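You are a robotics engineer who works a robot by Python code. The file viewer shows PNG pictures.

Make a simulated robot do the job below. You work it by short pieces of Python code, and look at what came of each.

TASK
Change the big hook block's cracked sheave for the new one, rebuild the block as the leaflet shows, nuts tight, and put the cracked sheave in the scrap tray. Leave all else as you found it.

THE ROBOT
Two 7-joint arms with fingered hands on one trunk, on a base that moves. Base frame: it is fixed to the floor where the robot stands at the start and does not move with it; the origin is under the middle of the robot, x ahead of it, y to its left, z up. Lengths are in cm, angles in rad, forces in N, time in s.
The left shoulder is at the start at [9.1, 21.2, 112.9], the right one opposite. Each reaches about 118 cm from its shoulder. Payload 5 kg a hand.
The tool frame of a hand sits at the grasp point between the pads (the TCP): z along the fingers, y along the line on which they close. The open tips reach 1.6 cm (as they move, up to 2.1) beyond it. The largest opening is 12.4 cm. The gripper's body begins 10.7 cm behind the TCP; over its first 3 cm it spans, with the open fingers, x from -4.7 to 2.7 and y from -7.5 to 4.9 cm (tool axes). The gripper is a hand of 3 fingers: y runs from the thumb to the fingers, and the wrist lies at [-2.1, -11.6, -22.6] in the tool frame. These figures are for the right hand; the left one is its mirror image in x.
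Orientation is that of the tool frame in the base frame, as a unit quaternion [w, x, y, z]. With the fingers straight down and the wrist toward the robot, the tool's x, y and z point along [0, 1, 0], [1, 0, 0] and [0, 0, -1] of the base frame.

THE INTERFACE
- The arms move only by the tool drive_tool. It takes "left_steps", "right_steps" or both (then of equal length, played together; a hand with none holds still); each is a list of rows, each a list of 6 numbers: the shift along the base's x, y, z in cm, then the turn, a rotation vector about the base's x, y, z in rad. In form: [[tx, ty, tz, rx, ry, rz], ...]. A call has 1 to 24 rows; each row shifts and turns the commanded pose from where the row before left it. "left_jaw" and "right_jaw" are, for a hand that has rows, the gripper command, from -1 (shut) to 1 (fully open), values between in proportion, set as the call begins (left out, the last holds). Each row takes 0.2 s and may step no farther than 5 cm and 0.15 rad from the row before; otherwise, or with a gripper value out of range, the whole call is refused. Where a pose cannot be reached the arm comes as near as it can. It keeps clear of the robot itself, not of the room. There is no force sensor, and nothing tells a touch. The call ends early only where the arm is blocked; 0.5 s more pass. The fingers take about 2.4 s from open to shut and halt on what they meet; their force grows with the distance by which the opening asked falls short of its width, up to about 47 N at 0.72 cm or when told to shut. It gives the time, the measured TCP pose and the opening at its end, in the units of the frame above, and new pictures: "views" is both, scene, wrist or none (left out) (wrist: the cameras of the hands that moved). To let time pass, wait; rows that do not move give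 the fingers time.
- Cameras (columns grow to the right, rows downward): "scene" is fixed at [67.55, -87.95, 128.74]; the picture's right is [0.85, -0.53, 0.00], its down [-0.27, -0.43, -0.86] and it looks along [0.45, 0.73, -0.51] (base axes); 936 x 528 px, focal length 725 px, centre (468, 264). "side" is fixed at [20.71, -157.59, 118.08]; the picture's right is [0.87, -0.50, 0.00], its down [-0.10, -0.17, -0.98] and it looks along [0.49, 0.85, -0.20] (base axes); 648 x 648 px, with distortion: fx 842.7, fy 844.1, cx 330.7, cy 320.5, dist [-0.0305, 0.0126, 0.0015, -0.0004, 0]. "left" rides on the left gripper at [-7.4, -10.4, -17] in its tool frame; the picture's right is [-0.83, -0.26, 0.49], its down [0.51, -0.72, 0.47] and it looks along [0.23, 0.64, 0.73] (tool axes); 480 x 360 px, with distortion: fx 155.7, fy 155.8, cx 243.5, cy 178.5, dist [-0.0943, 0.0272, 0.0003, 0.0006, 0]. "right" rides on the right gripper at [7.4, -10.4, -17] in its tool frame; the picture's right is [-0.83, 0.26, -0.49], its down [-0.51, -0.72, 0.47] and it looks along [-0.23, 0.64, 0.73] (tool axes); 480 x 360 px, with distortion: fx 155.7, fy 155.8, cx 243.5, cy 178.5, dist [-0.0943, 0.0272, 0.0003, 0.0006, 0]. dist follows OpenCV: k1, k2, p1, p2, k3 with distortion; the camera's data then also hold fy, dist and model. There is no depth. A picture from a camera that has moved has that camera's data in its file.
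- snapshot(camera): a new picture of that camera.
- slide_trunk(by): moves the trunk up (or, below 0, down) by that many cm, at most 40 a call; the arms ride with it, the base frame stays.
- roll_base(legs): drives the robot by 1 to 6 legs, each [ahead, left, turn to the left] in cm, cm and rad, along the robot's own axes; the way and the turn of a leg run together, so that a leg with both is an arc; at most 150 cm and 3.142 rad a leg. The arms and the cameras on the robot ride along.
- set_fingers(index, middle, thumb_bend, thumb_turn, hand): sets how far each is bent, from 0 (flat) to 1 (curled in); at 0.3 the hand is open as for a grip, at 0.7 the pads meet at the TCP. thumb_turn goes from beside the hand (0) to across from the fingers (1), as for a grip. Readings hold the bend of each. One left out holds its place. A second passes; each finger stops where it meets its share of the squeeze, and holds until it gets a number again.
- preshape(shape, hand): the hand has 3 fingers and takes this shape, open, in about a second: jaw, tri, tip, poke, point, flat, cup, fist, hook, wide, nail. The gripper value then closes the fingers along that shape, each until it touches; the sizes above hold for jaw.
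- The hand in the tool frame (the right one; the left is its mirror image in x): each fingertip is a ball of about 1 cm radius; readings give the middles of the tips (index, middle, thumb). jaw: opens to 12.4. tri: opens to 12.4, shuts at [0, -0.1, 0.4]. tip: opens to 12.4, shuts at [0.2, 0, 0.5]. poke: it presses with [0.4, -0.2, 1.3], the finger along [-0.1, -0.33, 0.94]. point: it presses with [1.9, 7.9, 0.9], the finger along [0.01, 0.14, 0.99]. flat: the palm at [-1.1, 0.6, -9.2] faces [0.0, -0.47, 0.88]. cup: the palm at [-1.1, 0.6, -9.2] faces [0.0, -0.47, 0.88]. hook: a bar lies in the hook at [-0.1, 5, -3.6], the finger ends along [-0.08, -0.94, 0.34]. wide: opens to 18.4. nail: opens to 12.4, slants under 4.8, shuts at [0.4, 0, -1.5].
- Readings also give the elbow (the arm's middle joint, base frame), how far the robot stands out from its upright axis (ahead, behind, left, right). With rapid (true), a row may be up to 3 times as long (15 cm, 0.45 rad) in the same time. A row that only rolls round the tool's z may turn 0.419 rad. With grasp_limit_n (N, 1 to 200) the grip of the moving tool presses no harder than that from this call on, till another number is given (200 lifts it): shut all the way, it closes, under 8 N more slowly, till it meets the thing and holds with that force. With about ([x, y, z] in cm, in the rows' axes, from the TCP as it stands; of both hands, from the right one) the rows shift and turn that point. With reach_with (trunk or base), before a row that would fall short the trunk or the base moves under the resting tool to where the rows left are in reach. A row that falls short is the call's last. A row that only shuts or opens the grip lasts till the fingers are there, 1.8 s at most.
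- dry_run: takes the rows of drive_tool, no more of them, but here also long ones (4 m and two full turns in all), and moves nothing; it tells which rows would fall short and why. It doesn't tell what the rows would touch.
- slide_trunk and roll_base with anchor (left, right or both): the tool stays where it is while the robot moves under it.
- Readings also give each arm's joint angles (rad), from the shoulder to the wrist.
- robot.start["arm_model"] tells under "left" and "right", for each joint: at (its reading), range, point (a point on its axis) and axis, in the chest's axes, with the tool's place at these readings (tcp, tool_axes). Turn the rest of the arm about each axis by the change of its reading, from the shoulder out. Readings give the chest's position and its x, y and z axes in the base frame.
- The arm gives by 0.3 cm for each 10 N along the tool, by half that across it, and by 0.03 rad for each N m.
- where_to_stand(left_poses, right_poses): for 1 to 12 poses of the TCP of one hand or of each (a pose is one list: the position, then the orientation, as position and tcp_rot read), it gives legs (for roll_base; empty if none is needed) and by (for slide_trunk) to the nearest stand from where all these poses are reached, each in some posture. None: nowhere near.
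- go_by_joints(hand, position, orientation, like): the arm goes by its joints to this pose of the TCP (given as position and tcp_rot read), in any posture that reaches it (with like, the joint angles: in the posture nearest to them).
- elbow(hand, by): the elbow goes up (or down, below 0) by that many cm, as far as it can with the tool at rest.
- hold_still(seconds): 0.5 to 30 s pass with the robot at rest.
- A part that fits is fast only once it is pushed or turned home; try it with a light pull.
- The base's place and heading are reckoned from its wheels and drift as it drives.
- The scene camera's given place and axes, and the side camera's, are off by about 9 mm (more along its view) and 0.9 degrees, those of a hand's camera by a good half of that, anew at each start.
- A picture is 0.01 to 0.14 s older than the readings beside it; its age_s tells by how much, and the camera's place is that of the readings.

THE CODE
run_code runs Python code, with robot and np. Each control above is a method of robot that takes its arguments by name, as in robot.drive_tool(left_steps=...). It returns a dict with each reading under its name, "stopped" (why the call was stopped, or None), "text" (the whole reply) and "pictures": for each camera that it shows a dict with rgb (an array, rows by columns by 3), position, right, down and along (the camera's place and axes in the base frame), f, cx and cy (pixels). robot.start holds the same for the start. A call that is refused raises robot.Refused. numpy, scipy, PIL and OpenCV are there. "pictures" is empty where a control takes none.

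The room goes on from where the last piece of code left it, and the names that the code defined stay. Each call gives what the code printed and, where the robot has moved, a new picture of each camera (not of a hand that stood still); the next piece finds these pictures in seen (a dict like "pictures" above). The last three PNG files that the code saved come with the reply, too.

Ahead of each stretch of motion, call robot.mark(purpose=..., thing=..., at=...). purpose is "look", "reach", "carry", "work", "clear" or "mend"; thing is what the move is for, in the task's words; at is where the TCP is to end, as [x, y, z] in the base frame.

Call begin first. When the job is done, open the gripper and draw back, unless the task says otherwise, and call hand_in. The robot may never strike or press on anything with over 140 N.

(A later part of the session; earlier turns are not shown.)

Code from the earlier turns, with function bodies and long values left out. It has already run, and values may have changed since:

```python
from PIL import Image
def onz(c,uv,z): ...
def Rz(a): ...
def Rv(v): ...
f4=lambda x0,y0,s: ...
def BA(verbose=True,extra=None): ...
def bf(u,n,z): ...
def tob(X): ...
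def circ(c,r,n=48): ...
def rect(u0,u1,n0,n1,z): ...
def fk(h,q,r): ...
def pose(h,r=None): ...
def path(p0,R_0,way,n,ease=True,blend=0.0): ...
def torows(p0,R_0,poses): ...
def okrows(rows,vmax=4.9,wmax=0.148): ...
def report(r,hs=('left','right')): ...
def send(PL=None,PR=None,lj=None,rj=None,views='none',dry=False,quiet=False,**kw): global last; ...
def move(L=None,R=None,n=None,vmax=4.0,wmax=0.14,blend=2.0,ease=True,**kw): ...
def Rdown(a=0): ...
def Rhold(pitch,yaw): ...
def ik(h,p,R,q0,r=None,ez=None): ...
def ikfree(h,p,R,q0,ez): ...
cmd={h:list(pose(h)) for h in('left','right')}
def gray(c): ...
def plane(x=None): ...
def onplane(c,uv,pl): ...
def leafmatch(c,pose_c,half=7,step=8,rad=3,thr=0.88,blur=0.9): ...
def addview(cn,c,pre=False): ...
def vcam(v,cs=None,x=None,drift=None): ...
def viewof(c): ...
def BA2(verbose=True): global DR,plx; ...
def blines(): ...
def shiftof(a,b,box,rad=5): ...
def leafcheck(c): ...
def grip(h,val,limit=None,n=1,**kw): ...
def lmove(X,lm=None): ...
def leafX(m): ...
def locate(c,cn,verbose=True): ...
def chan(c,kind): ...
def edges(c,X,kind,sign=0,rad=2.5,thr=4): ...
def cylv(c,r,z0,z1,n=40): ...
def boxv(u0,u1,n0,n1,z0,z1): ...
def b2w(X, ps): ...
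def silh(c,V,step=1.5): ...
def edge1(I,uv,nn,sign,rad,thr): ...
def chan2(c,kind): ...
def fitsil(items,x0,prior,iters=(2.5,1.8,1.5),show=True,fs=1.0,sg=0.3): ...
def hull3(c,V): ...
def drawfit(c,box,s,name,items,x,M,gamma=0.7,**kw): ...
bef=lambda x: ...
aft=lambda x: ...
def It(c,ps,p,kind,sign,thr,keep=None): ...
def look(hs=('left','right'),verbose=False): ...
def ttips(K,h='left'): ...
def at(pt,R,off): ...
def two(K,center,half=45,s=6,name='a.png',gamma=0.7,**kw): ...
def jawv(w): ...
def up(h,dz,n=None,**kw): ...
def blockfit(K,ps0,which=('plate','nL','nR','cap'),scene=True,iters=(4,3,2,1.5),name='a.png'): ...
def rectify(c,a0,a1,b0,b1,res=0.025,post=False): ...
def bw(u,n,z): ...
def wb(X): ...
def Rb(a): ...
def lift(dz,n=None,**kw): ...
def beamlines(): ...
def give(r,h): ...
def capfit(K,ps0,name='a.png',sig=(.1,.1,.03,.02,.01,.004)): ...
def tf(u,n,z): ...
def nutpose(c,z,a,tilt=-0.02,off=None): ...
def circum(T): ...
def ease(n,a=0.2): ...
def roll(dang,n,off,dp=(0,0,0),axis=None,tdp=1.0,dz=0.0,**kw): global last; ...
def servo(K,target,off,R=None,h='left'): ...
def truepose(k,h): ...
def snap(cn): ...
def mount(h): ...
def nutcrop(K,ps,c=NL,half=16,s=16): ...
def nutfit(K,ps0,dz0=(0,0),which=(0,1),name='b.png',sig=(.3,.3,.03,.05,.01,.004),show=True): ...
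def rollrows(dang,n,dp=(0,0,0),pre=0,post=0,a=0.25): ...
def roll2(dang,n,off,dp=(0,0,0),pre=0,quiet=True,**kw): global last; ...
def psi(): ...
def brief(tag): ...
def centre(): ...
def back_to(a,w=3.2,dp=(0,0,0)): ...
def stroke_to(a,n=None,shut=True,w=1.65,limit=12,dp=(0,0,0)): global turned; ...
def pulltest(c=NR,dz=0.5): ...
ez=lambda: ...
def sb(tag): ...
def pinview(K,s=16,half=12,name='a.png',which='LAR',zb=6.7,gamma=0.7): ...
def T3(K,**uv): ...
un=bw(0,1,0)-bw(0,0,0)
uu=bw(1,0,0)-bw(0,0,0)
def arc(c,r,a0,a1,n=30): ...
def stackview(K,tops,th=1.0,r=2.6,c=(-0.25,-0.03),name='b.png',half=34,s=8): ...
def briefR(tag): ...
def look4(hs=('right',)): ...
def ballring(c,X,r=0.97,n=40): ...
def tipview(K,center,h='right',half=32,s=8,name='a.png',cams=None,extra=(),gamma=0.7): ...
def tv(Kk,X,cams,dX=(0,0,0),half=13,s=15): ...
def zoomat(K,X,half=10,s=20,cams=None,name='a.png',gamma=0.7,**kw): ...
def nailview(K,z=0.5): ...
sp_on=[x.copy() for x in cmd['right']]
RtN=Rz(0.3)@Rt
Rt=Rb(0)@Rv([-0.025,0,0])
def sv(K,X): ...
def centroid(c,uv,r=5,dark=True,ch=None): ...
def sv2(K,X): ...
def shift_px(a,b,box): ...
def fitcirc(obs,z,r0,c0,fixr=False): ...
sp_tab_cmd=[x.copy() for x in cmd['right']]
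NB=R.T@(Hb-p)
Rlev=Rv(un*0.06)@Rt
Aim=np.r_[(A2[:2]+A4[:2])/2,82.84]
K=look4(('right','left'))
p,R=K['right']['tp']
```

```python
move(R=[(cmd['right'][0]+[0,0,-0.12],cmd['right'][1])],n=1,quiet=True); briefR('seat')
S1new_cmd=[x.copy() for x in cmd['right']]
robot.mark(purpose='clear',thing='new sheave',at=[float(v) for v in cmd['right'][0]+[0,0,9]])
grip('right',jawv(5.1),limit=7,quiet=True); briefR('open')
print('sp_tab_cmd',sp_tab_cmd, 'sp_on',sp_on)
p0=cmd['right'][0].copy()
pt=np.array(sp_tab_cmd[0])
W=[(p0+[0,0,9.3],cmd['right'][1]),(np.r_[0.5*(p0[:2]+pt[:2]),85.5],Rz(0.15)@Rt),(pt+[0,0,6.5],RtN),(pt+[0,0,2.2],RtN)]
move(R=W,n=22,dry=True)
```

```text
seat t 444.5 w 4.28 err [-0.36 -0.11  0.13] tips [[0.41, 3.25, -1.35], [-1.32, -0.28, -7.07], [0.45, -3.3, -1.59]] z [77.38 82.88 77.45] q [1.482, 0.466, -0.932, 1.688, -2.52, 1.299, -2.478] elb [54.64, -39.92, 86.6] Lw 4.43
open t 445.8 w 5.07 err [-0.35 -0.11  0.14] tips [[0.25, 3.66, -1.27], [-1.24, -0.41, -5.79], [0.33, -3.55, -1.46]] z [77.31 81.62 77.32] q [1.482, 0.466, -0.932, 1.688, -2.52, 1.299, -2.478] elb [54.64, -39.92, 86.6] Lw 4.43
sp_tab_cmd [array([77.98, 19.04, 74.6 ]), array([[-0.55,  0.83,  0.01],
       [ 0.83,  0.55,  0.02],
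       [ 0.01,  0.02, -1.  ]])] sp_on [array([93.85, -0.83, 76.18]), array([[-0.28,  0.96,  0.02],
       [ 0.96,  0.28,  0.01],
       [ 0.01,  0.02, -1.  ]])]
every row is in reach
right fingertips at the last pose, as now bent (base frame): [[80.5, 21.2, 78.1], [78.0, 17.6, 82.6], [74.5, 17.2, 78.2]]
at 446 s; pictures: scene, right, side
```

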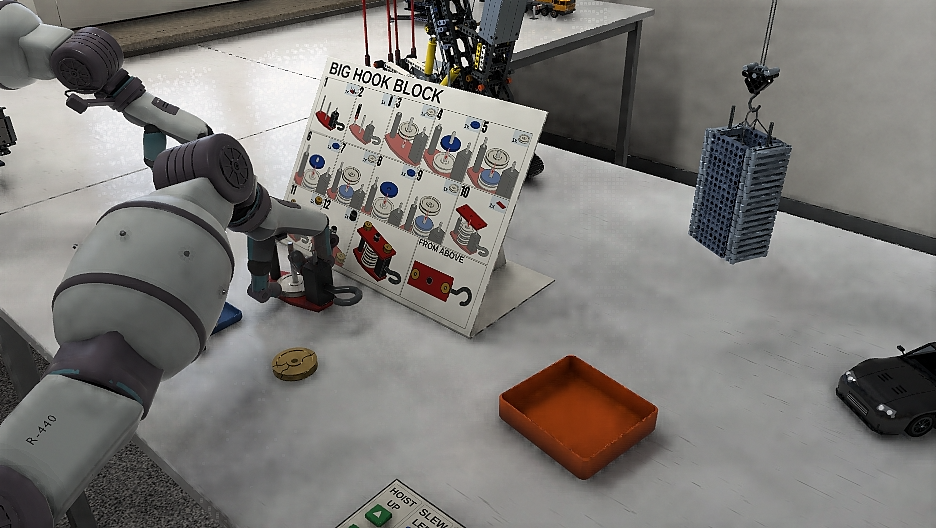

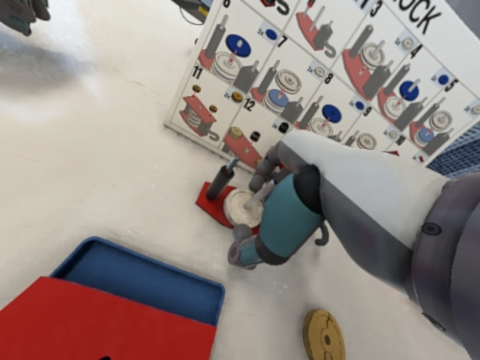

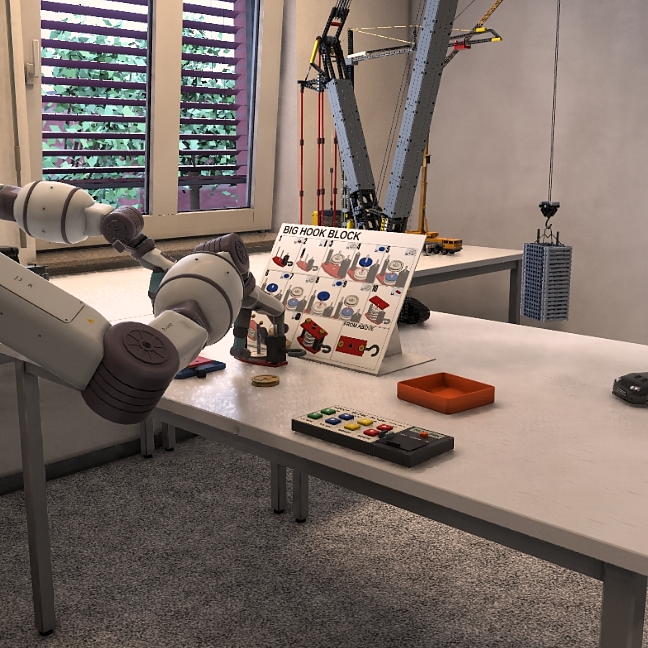

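```python
up('right',8.8,n=7,quiet=True)
Kup=look4(('right','left'))
robot.mark(purpose='reach',thing='spacer',at=[float(v) for v in pt])
W=[(np.r_[p0[:2]*0.6+pt[:2]*0.4,85.6],Rz(0.12)@Rt),(pt+[0,0,6.0],RtN),(pt+[0,0,1.6],RtN)]
move(R=W,n=16,rj=jawv(4.3),quiet=True); briefR('over spacer')
K=look4(('right','left'))
zoomat(Kup,[Aim],half=12,s=16,name='b.png')
zoomat(K,[np.array([77.6,19.3,75.45])],half=28,s=12,cams=['right','left'])
```

```text
right true [-0.01 -1.93  9.6 ] minus cmd (u,n,z) [ 0.09 -0.22  0.17] rot [-4.51 -6.1  -2.5 ] n 179
left true [-36.07   3.79   3.4 ] minus cmd (u,n,z) [-0.31 -0.01  0.35] rot [ 5.43 -4.68  5.73] n 71
over spacer t 451.2 w 4.29 err [-0.14 -0.04 -0.09] tips [[0.33, 3.11, -1.48], [-1.31, -0.46, -5.61], [0.2, -3.25, -1.63]] z [77.65 81.7  77.68] q [1.491, 0.25, -1.129, 1.861, -2.609, 1.433, -2.424] elb [57.21, -29.61, 84.56] Lw 4.43
right true [-23.5  -10.69   1.17] minus cmd (u,n,z) [ 0.06 -0.12  0.12] rot [-2.03  4.23 -1.74] n 46
left true [-36.08   3.8    3.41] minus cmd (u,n,z) [-0.32  0.    0.36] rot [ 5.24 -4.57  5.53] n 74
at 451 s; pictures: scene, right, side, b.png, a.png
```

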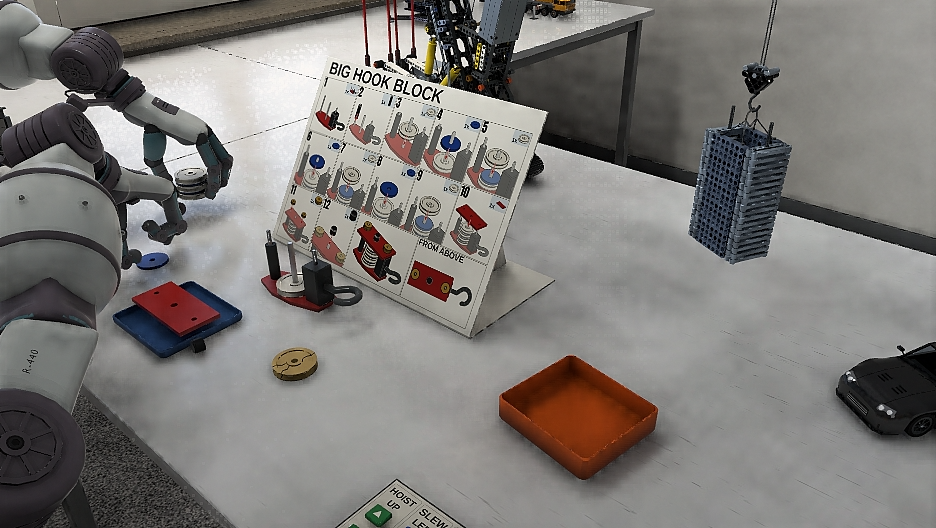

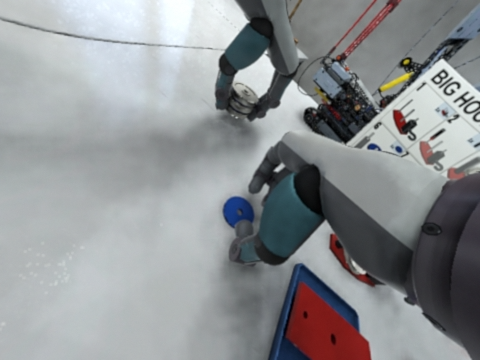

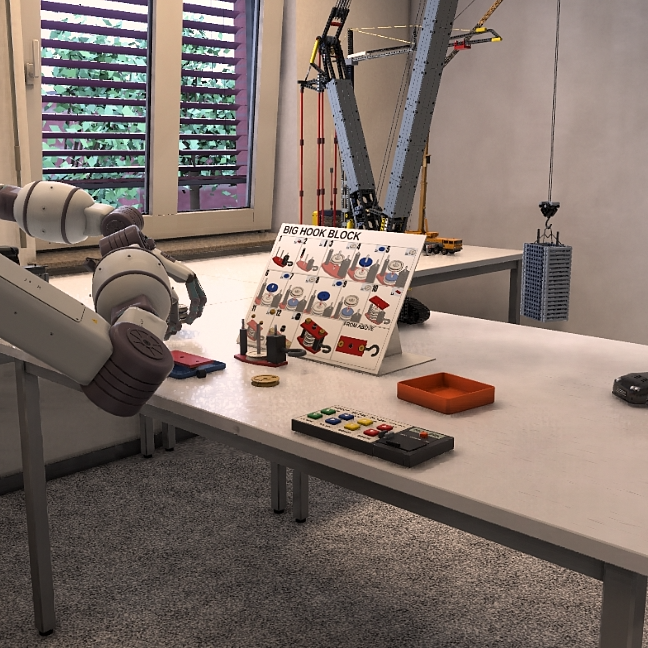

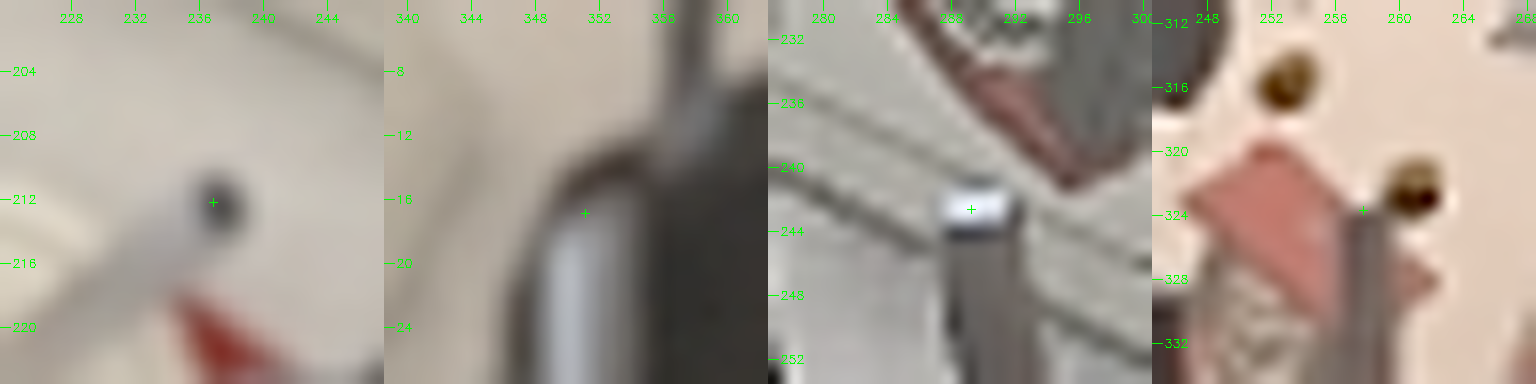

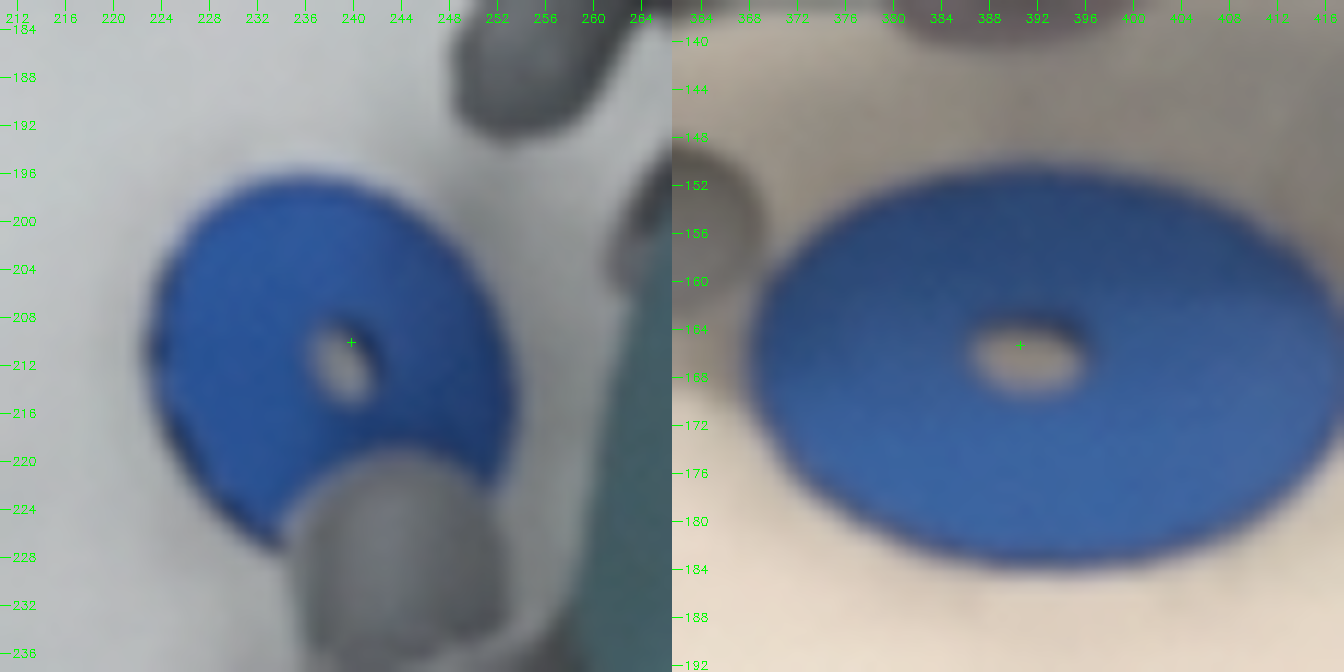

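```python
Hs=T3(K,right=(239.6,211.5),left=(391.5,165.8))
p,R=K['right']['tp']; print('tool',R.T@(Hs-p)); print(onz(K['right'],(239.6,211.5),75.45),onz(K['left'],(391.5,165.8),75.45))
A2=T3(Kup,right=(237.1,212.3),scene=(289.4,242.4),side=(257.7,323.6),left=(350.8,17.4))
print(cmd['right'][0],p)
zoomat(K,[Hs],half=24,s=12,cams=['right','left','scene'],lines=[circ(Hs,2.25),circ(Hs-[0,0,0.4],2.25)])
```

```text
[77.54 19.17 75.27] blk [-23.46 -10.21  -0.06] [[-0.2, -0.0], [-0.1, -0.3]]
tool [ 0.37 -0.18  1.05]
[77.45 19.15 75.45] [77.49 19.32 75.45]
[93.28 -0.33 82.83] blk [-0.38 -0.59  7.7 ] [[-0.2, -0.2], [-0.0, 0.2], [0.1, 0.1], [0.2, -0.4]]
[77.98 19.04 76.2 ] [77.88 18.95 76.32]
at 451 s; pictures: a.png
```

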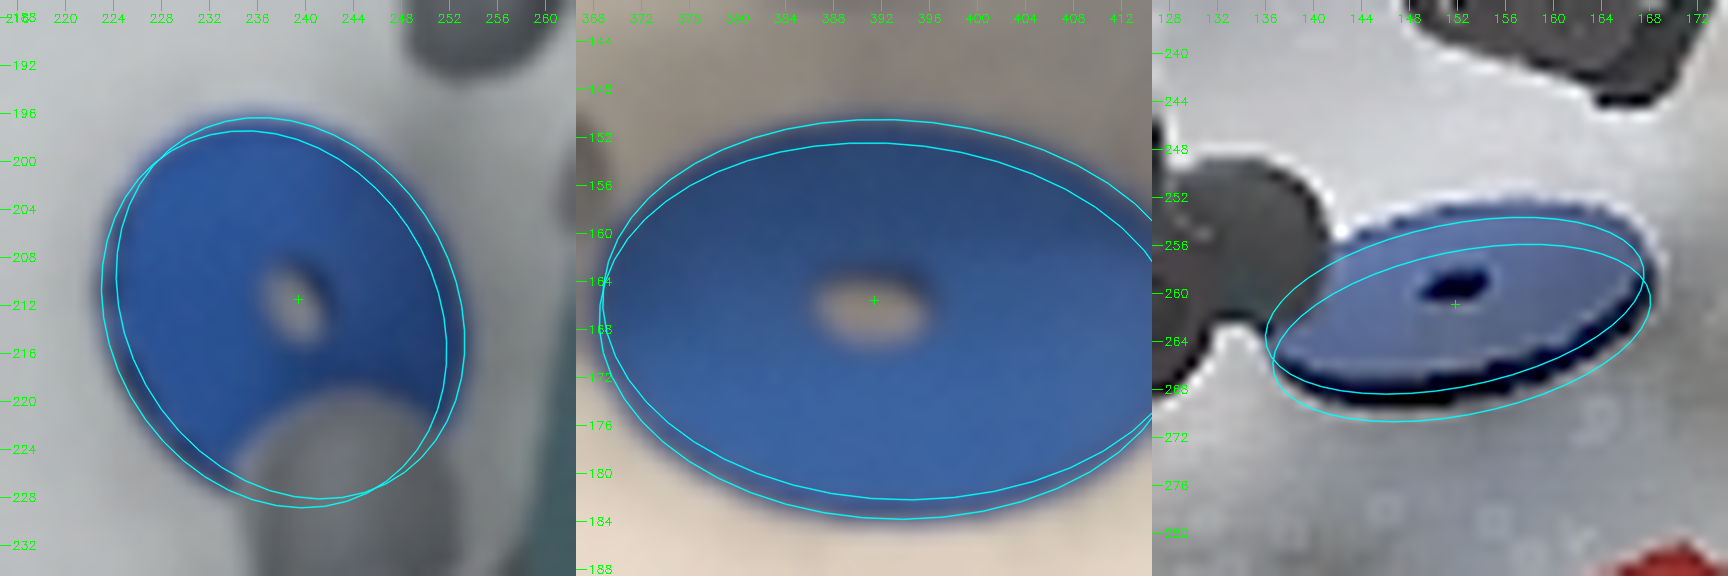

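```python
R=cmd['right'][1]
p=cmd['right'][0]+R@np.array([0.0,-0.11,0])+[0,0,-1.7]
move(R=[(p,R)],n=5,quiet=True); briefR('down')
K=look4(('right','left'))
p,R=K['right']['tp']; print('tool',R.T@(Hs-p))
zoomat(K,[Hs],half=32,s=9,cams=['right','left','scene'])
```

```text
down t 452.6 w 4.29 err [-0.16 -0.17 -0.02] tips [[0.33, 3.11, -1.48], [-1.31, -0.46, -5.61], [0.2, -3.25, -1.63]] z [76.02 80.07 76.05] q [1.466, 0.255, -1.136, 1.854, -2.63, 1.41, -2.429] elb [56.17, -29.88, 84.02] Lw 4.43
right true [-23.41 -10.82  -0.51] minus cmd (u,n,z) [ 0.11 -0.15  0.15] rot [-1.05  4.07 -1.94] n 59
left true [-36.07   3.8    3.42] minus cmd (u,n,z) [-0.31 -0.    0.37] rot [ 5.24 -4.93  5.43] n 74
tool [ 0.43  0.   -0.63]
at 453 s; pictures: scene, right, side, a.png
```

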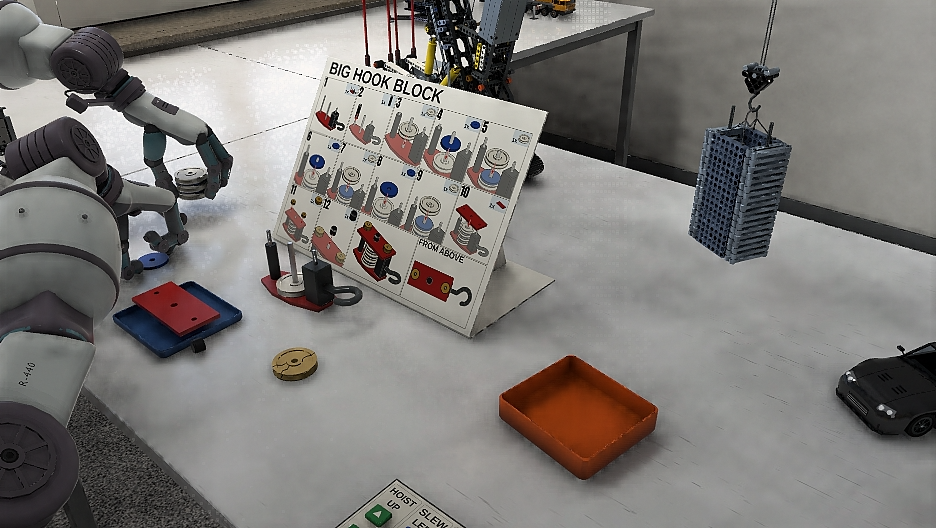

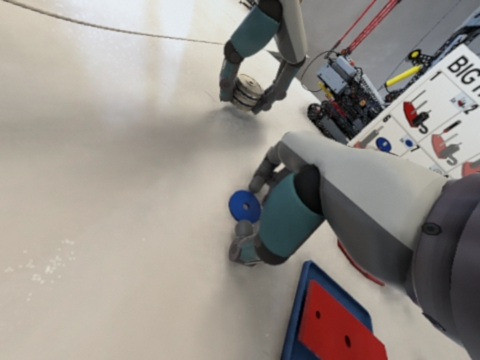

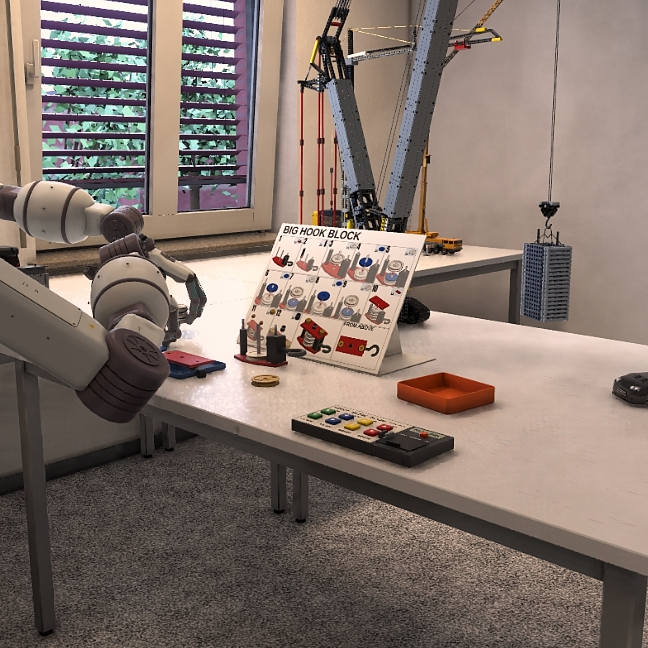

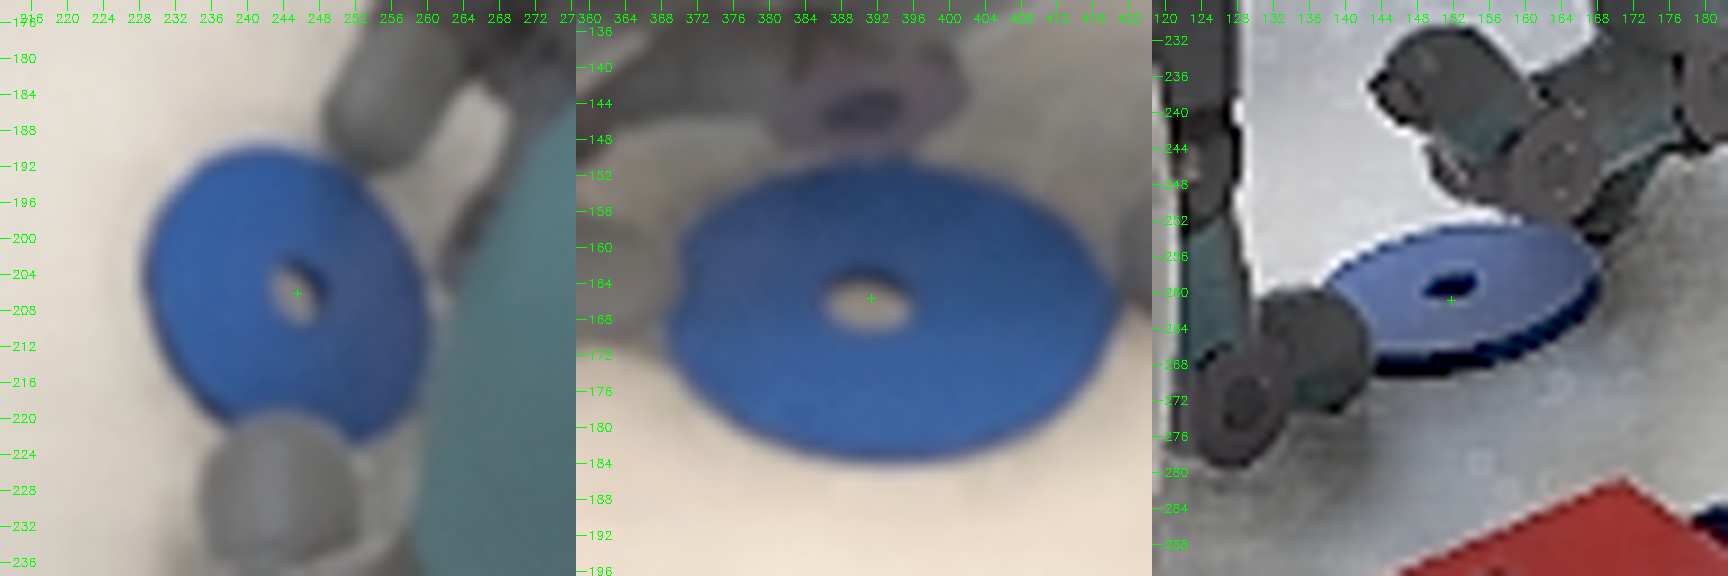

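```python
up('right',-0.07,n=1,quiet=True); briefR('down')
grip('right',jawv(3.0),limit=5,quiet=True); briefR('pinch')
robot.mark(purpose='carry',thing='spacer',at=[93.7,-0.8,76.2])
up('right',2.0,n=5,quiet=True); briefR('lift')
K=look4(('right','left'))
zoomat(K,[Hs+[0,0,2.0]],half=32,s=9,cams=['right','left','scene'])
```

```text
down t 452.8 w 4.29 err [-0.14 -0.17  0.05] tips [[0.33, 3.11, -1.48], [-1.31, -0.46, -5.61], [0.2, -3.25, -1.63]] z [76.02 80.07 76.05] q [1.466, 0.255, -1.136, 1.854, -2.63, 1.41, -2.429] elb [56.17, -29.88, 84.02] Lw 4.43
pinch t 453.9 w 3.75 err [-0.14 -0.18  0.1 ] tips [[0.44, 2.88, -1.51], [-1.36, -0.46, -6.24], [0.31, -2.97, -1.65]] z [76.1  80.75 76.12] q [1.466, 0.255, -1.136, 1.854, -2.63, 1.41, -2.429] elb [56.17, -29.88, 84.02] Lw 4.39
lift t 455.3 w 3.7 err [-0.1  -0.05 -0.09] tips [[0.39, 2.82, -1.52], [-1.31, -0.29, -6.88], [0.31, -2.97, -1.65]] z [77.92 83.2  77.93] q [1.489, 0.253, -1.127, 1.868, -2.609, 1.436, -2.424] elb [56.82, -29.71, 84.44] Lw 4.39
right true [-23.42 -10.79   1.31] minus cmd (u,n,z) [ 0.1  -0.11  0.04] rot [-0.81  2.58 -2.48] n 48
left true [-36.08   3.8    3.41] minus cmd (u,n,z) [-0.32 -0.    0.36] rot [ 5.31 -4.69  5.62] n 74
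at 455 s; pictures: scene, right, side, a.png
```

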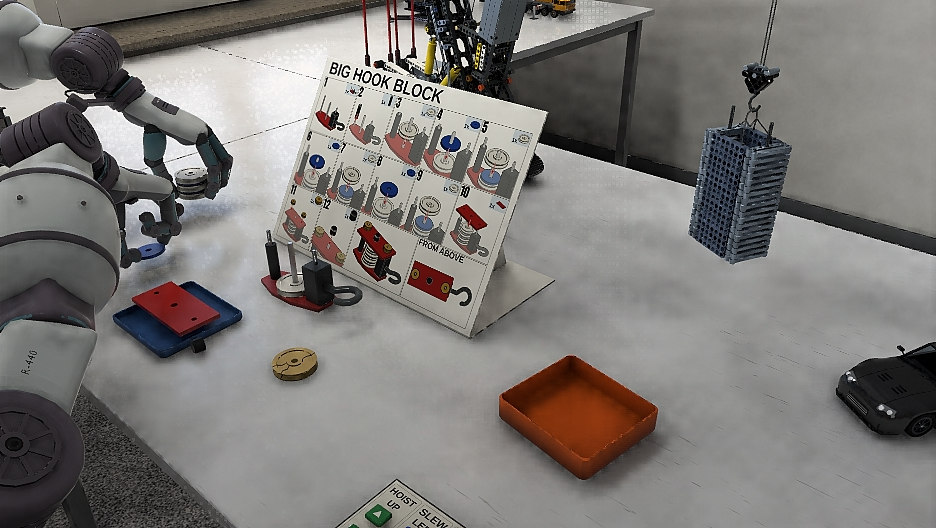

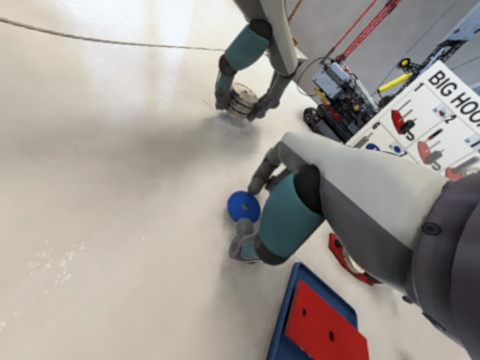

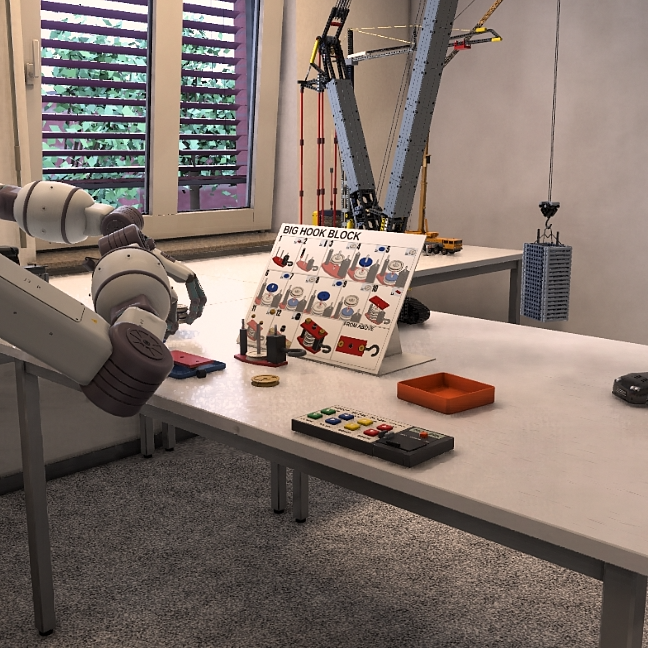

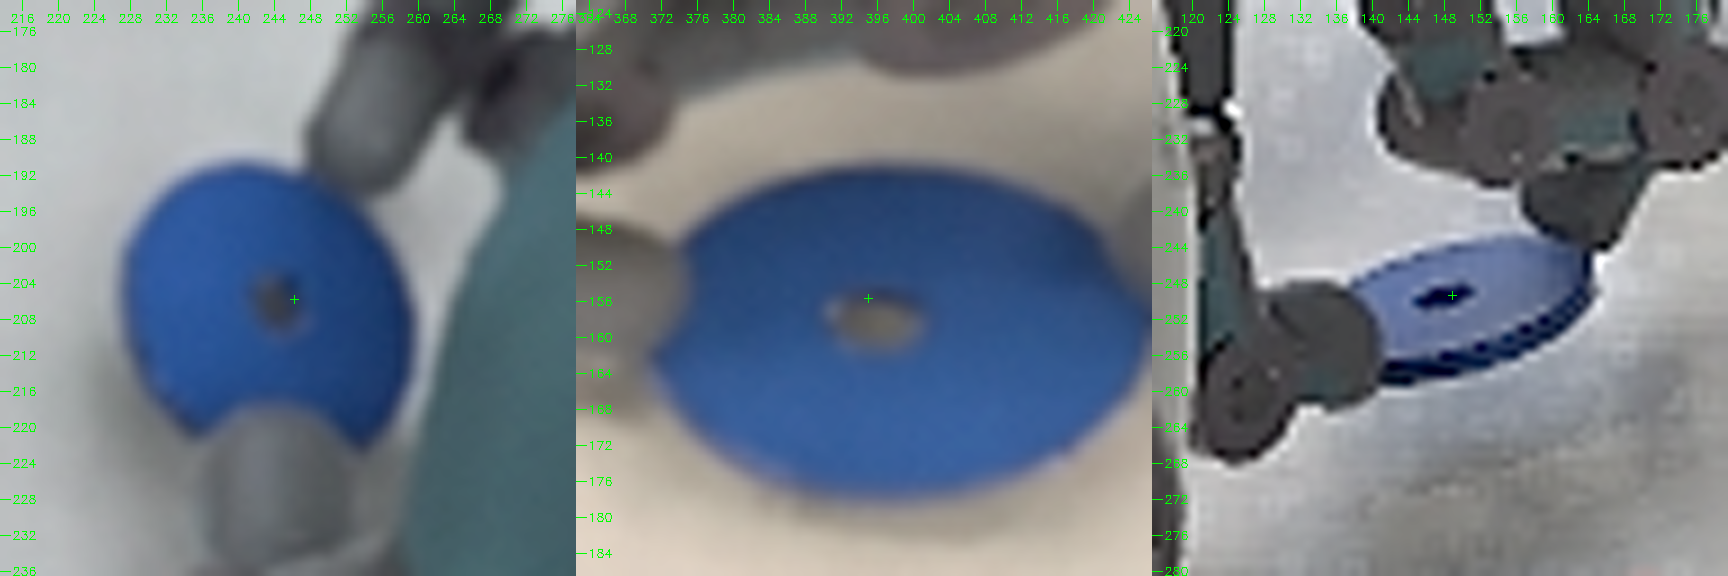

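```python
H1=T3(K,right=(244.6,206.3),left=(395.7,158.0),scene=(147.9,249.4))
H2=T3(K,right=(244.6,206.3),left=(395.7,158.0))
p,R=K['right']['tp']; print('tool',R.T@(H1-p),R.T@(H2-p))
def disc(c,nrm,r,k=60):
    nrm=np.array(nrm)/np.linalg.norm(nrm); a=np.cross(nrm,[1,0,0]); a/=np.linalg.norm(a); b=np.cross(nrm,a)
    t=np.linspace(0,2*np.pi,k); return c+r*(np.outer(np.cos(t),a)+np.outer(np.sin(t),b))
ims=[]
for tl in (0,0.08,0.16):
    nrm=np.array([0,0,1.])+tl*R[:,0]
    ims.append(two({k:K[k] for k in('right','left','scene')},H2,half=32,s=6,name=None,lines=[disc(H2,nrm,2.27),disc(H2-0.4*nrm,nrm,2.27)]))
Image.fromarray(np.vstack(ims)).save('a.png')
```

```text
[77.39 19.3  77.18] blk [-23.64 -10.33   1.84] [[-0.1, -0.6], [0.2, -0.5], [-0.1, 0.4]]
[77.41 19.26 77.06] blk [-23.59 -10.32   1.72] [[-0.2, -0.0], [-0.1, -0.2]]
tool [ 0.62 -0.09 -0.71] [ 0.57 -0.09 -0.59]
at 455 s; pictures: a.png
```

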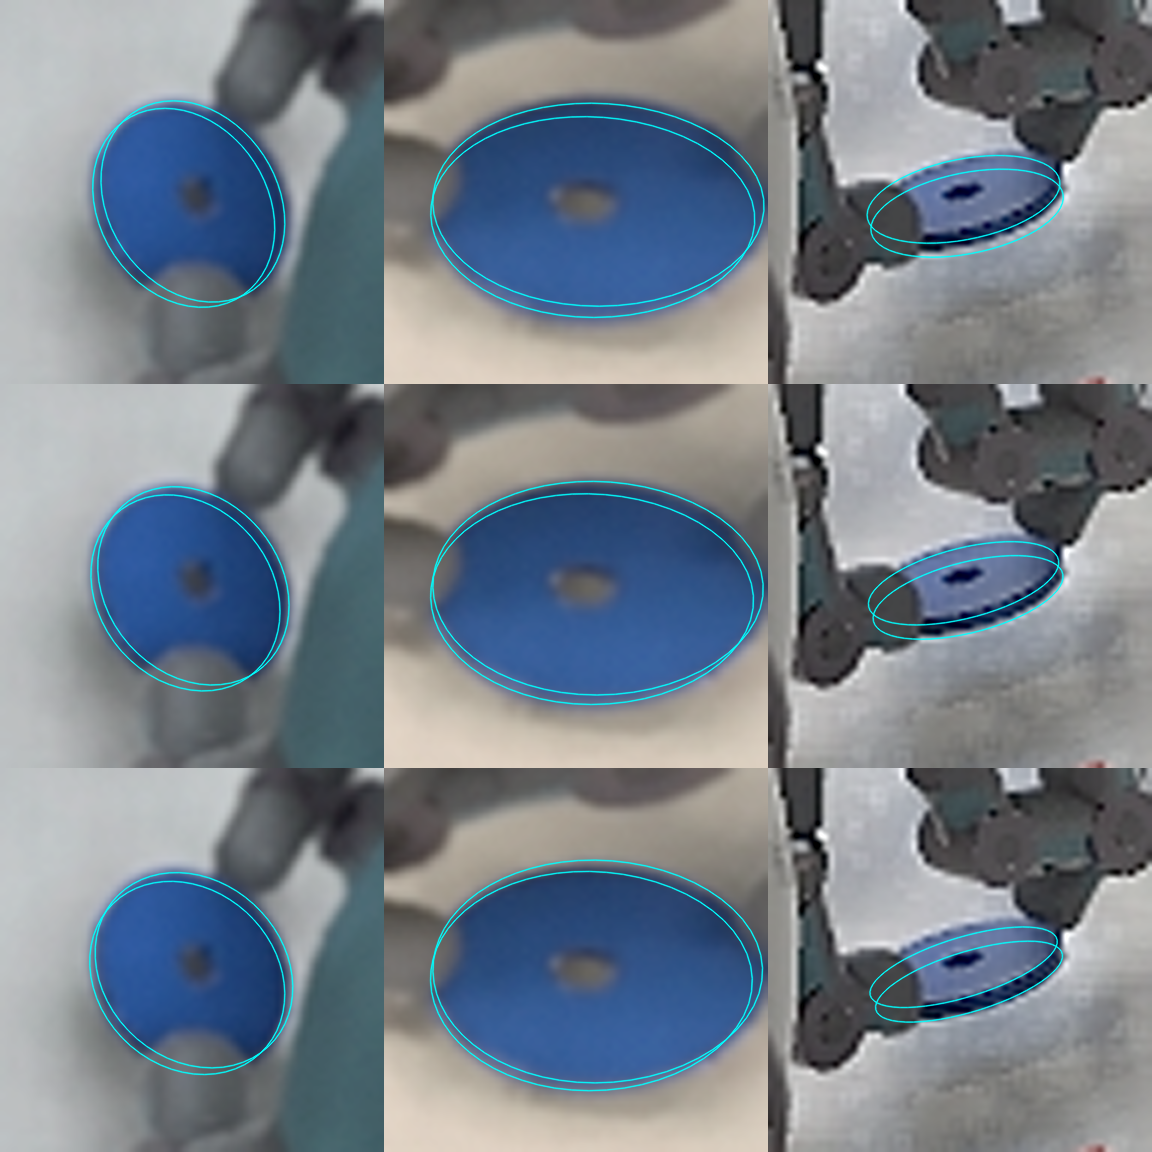

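```python
SB=np.array([0.57,-0.09,-0.25])
Aim=np.array([93.27,-0.33,82.84])
eR=0.07*uu-0.1*un+np.array([0,0,0.12])
tg=at(Aim+[0,0,0.55],Rlev,SB)-eR
p0=cmd['right'][0].copy()
W=[(p0+[1.0,-1.0,6.5],RtN),(np.r_[0.35*p0[:2]+0.65*tg[:2],85.3],Rz(0.1)@Rv(un*0.04)@Rt),(tg+[0,0,1.6],Rlev),(tg,Rlev)]
move(R=W,n=24,quiet=True); briefR('over axle')
K=look4(('right','left'))
p,R=K['right']['tp']; print(p+R@SB, (Aim-(p+R@SB))@np.c_[uu,un,[0,0,1]])
zoomat(K,[p+R@(SB-[0,0,0.43]),Aim],half=12,s=16)
```

```text
over axle t 460.4 w 3.7 err [-0.23 -0.2   0.15] tips [[0.39, 2.82, -1.52], [-1.31, -0.29, -6.88], [0.31, -2.97, -1.65]] z [84.74 89.89 84.72] q [1.559, 0.464, -0.895, 1.723, -2.452, 1.396, -2.478] elb [56.5, -40.27, 89.75] Lw 4.5
right true [ 0.2  -1.73  7.99] minus cmd (u,n,z) [ 0.2  -0.09  0.15] rot [ 1.87 -3.29 -2.62] n 213
left true [-36.07   3.8    3.41] minus cmd (u,n,z) [-0.31  0.    0.36] rot [ 5.27 -4.82  5.67] n 69
[93.32 -0.45 83.42] [-0.13 -0.01 -0.58]
at 460 s; pictures: scene, right, side, a.png
```

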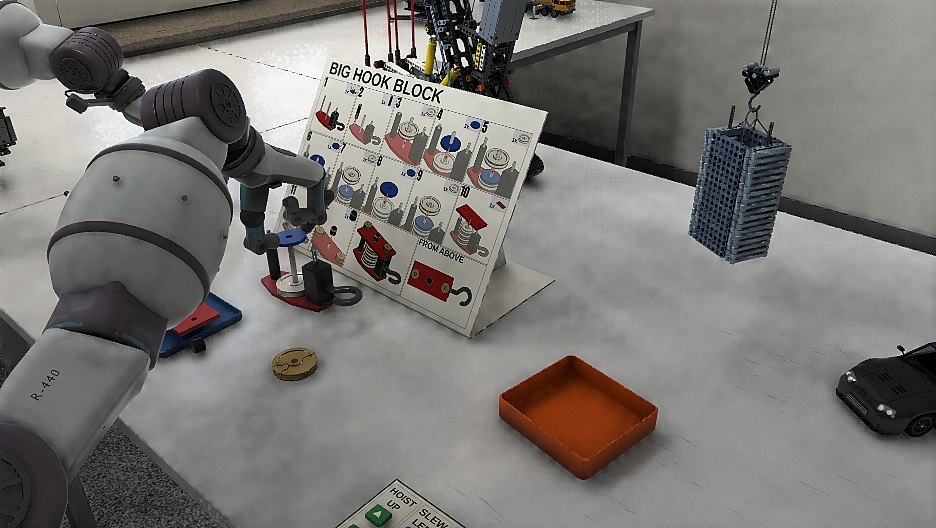

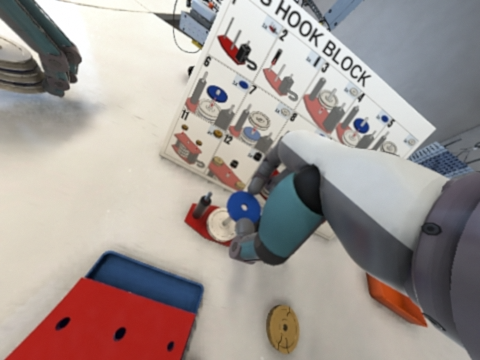

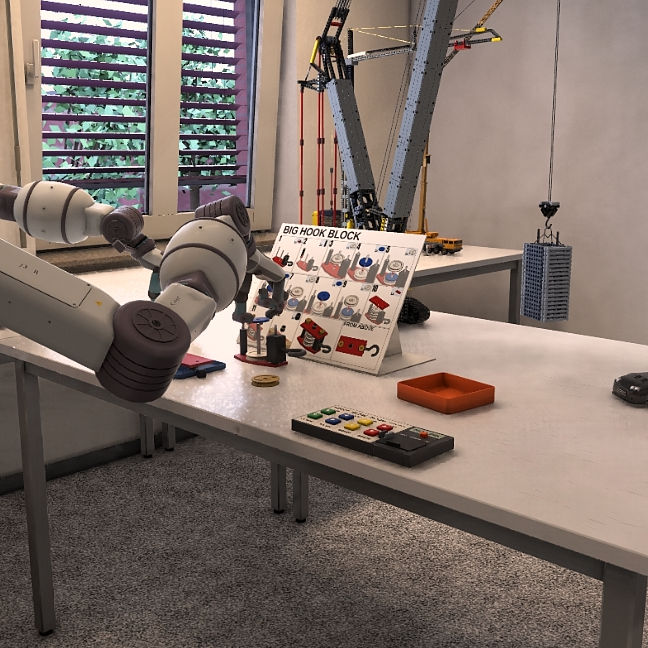

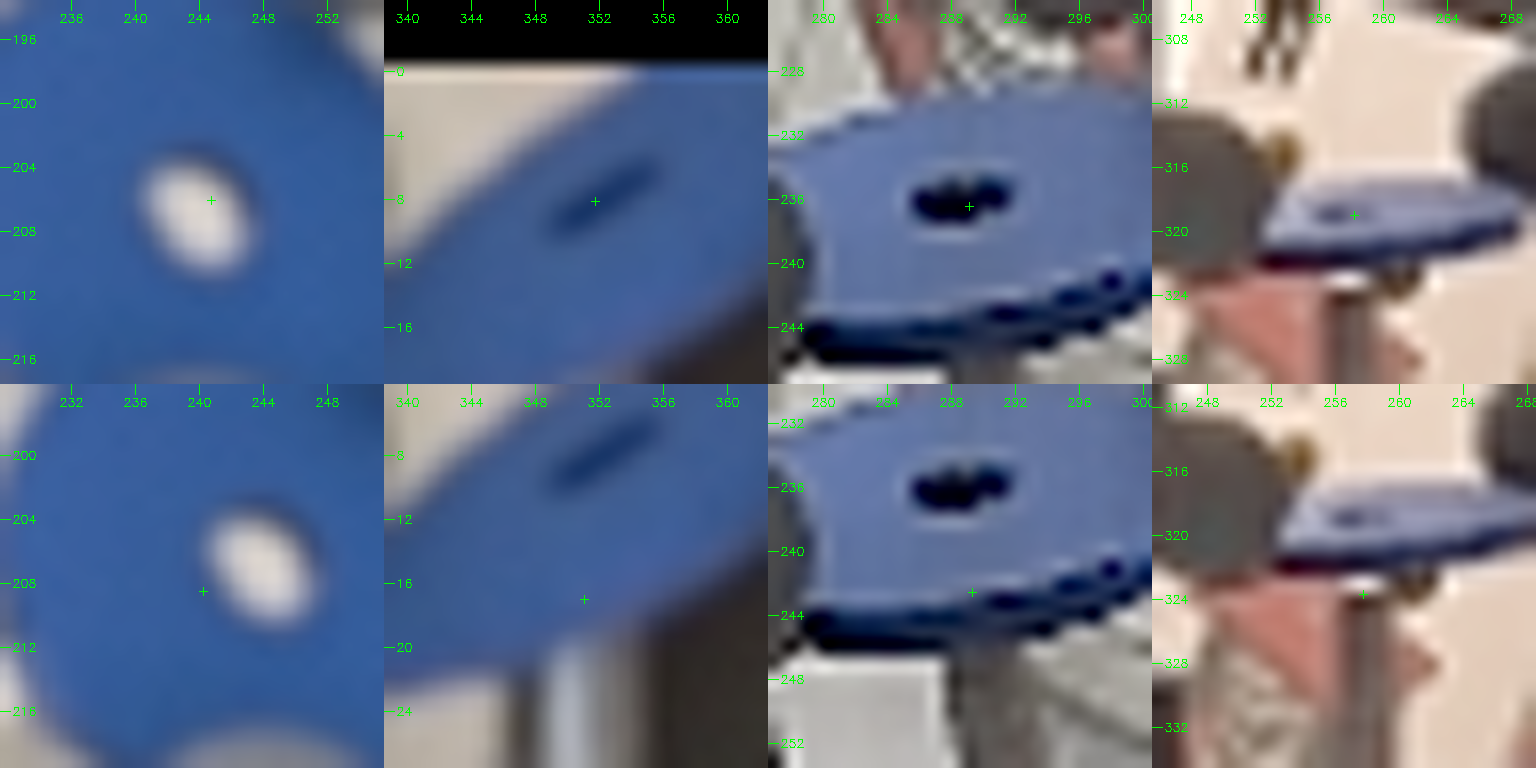

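```python
H=T3(K,right=(244.2,206.7),scene=(288.6,236.1),side=(257.7,318.9),left=(352.3,8.0))
print('diff u,n',(Aim-H)@uu,(Aim-H)@un,(H-Aim)[2]); print('tool',R.T@(H-p))
```

```text
[93.22 -0.46 83.87] blk [-0.28 -0.69  8.74] [[0.1, -0.3], [-0.2, 0.3], [0.0, 0.0], [0.0, -0.2]]
diff u,n -0.10859760611955065 0.08647396719901396 1.0252431205051948
tool [ 0.61 -0.17 -0.69]
at 460 s; pictures: none, as the robot has not moved
```

```python
SB=np.array([0.61,-0.17,-0.25])
p=cmd['right'][0]+0.07*un-0.11*uu+[0,0,-0.45]
move(R=[(p,cmd['right'][1])],n=3,quiet=True); briefR('shift')
K=look4(('right','left'))
p,R=K['right']['tp']; print(p+R@SB, (Aim-(p+R@SB))@np.c_[uu,un,[0,0,1]])
zoomat(K,[p+R@(SB-[0,0,0.44]),Aim],half=12,s=16)
```

```text
shift t 461.6 w 3.7 err [-0.13 -0.19  0.03] tips [[0.39, 2.82, -1.52], [-1.31, -0.29, -6.88], [0.31, -2.97, -1.65]] z [84.18 89.32 84.15] q [1.555, 0.463, -0.899, 1.716, -2.457, 1.389, -2.478] elb [56.45, -39.99, 89.49] Lw 4.5
right true [ 0.03 -1.56  7.55] minus cmd (u,n,z) [ 0.14 -0.    0.17] rot [ 2.57 -3.89 -2.24] n 213
left true [-36.05   3.79   3.42] minus cmd (u,n,z) [-0.3  -0.    0.37] rot [ 5.48 -4.71  5.71] n 67
[93.33 -0.23 82.99] [ 0.08 -0.09 -0.15]
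at 462 s; pictures: scene, right, side, a.png
```

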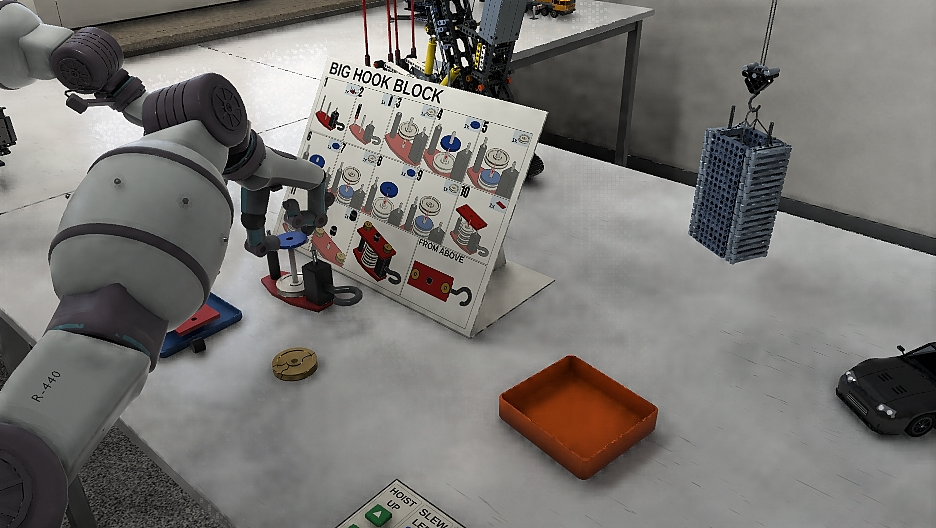

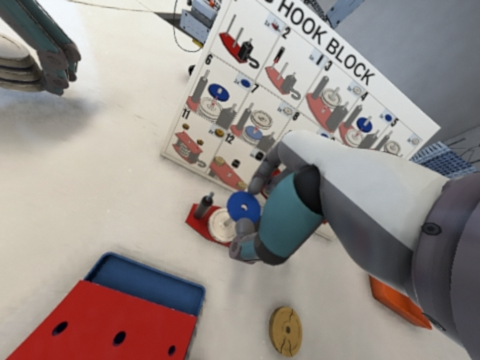

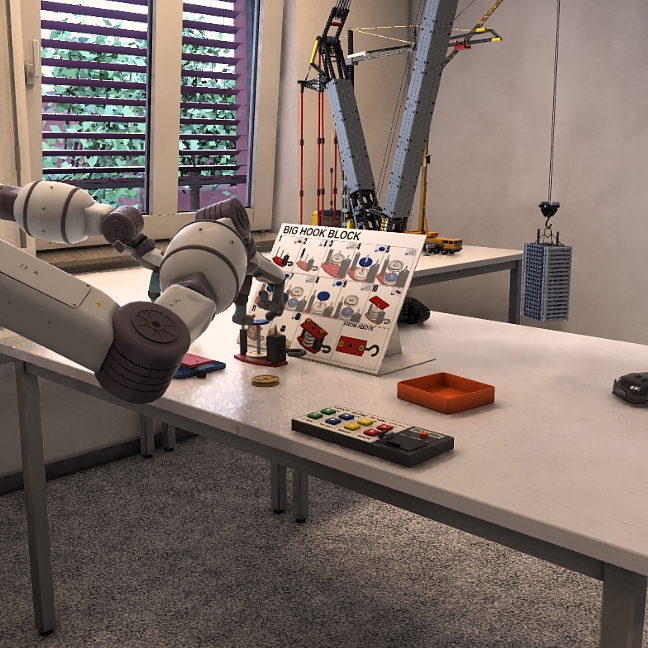

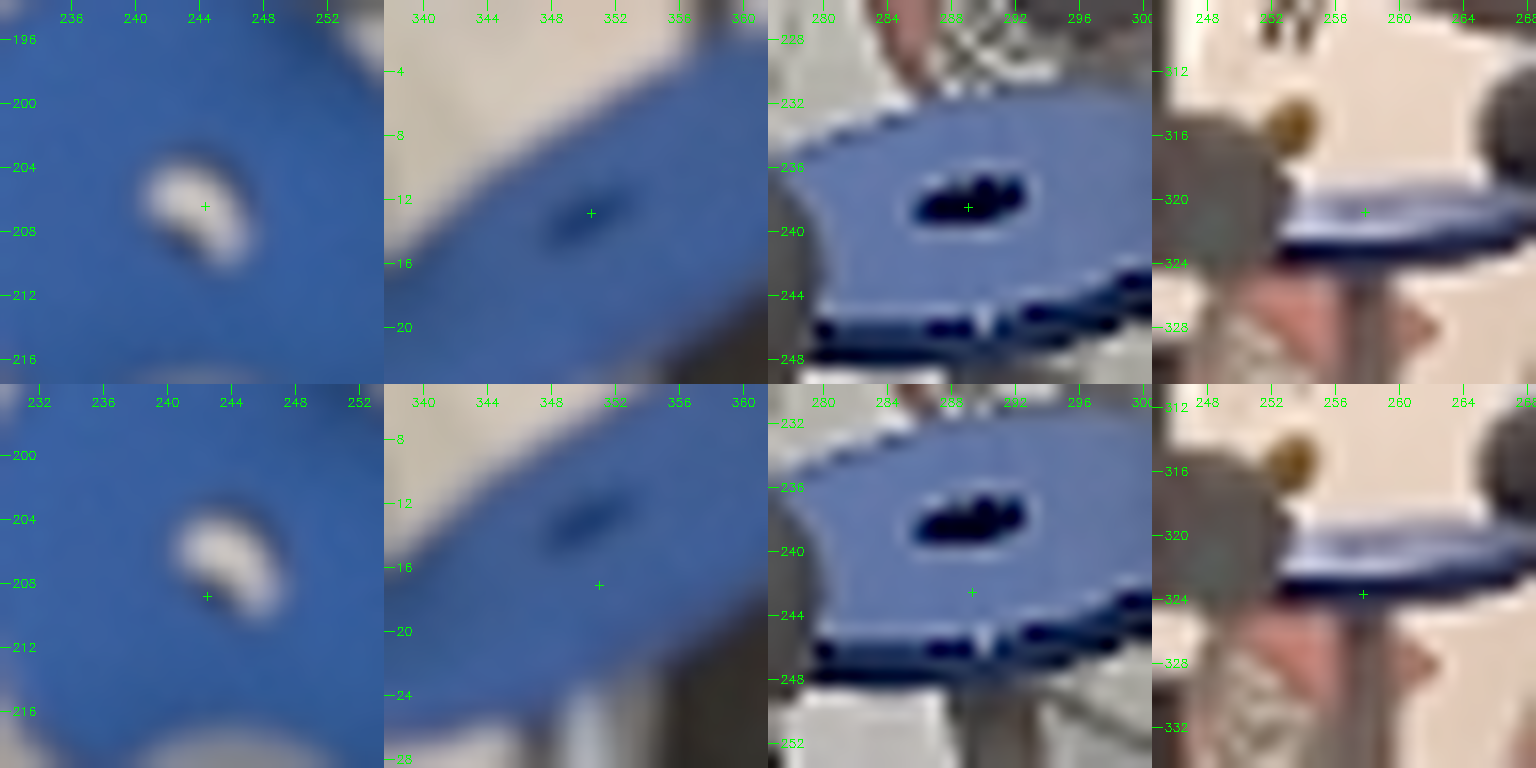

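```python
p=cmd['right'][0]-0.035*un+0.04*uu+[0,0,-0.8]
move(R=[(p,cmd['right'][1])],n=5,quiet=True); briefR('on')
K=look4(('right','left'))
p,R=K['right']['tp']; print(p+R@SB, (Aim-(p+R@SB))@np.c_[uu,un,[0,0,1]])
zoomat(K,[p+R@(SB-[0,0,0.44])],half=24,s=8)
```

```text
on t 463.0 w 3.72 err [-0.3  -0.18  0.1 ] tips [[0.39, 2.82, -1.52], [-1.31, -0.29, -6.88], [0.31, -2.97, -1.65]] z [83.44 88.59 83.42] q [1.538, 0.461, -0.894, 1.717, -2.468, 1.382, -2.484] elb [56.22, -39.82, 88.95] Lw 4.5
right true [ 0.08 -1.71  6.76] minus cmd (u,n,z) [ 0.14 -0.12  0.18] rot [ 2.2  -3.55 -2.81] n 225
left true [-36.08   3.8    3.41] minus cmd (u,n,z) [-0.32  0.    0.36] rot [ 5.47 -4.6   5.47] n 66
[93.2  -0.31 82.2 ] [0.03 0.06 0.64]
at 463 s; pictures: scene, right, side, a.png
```

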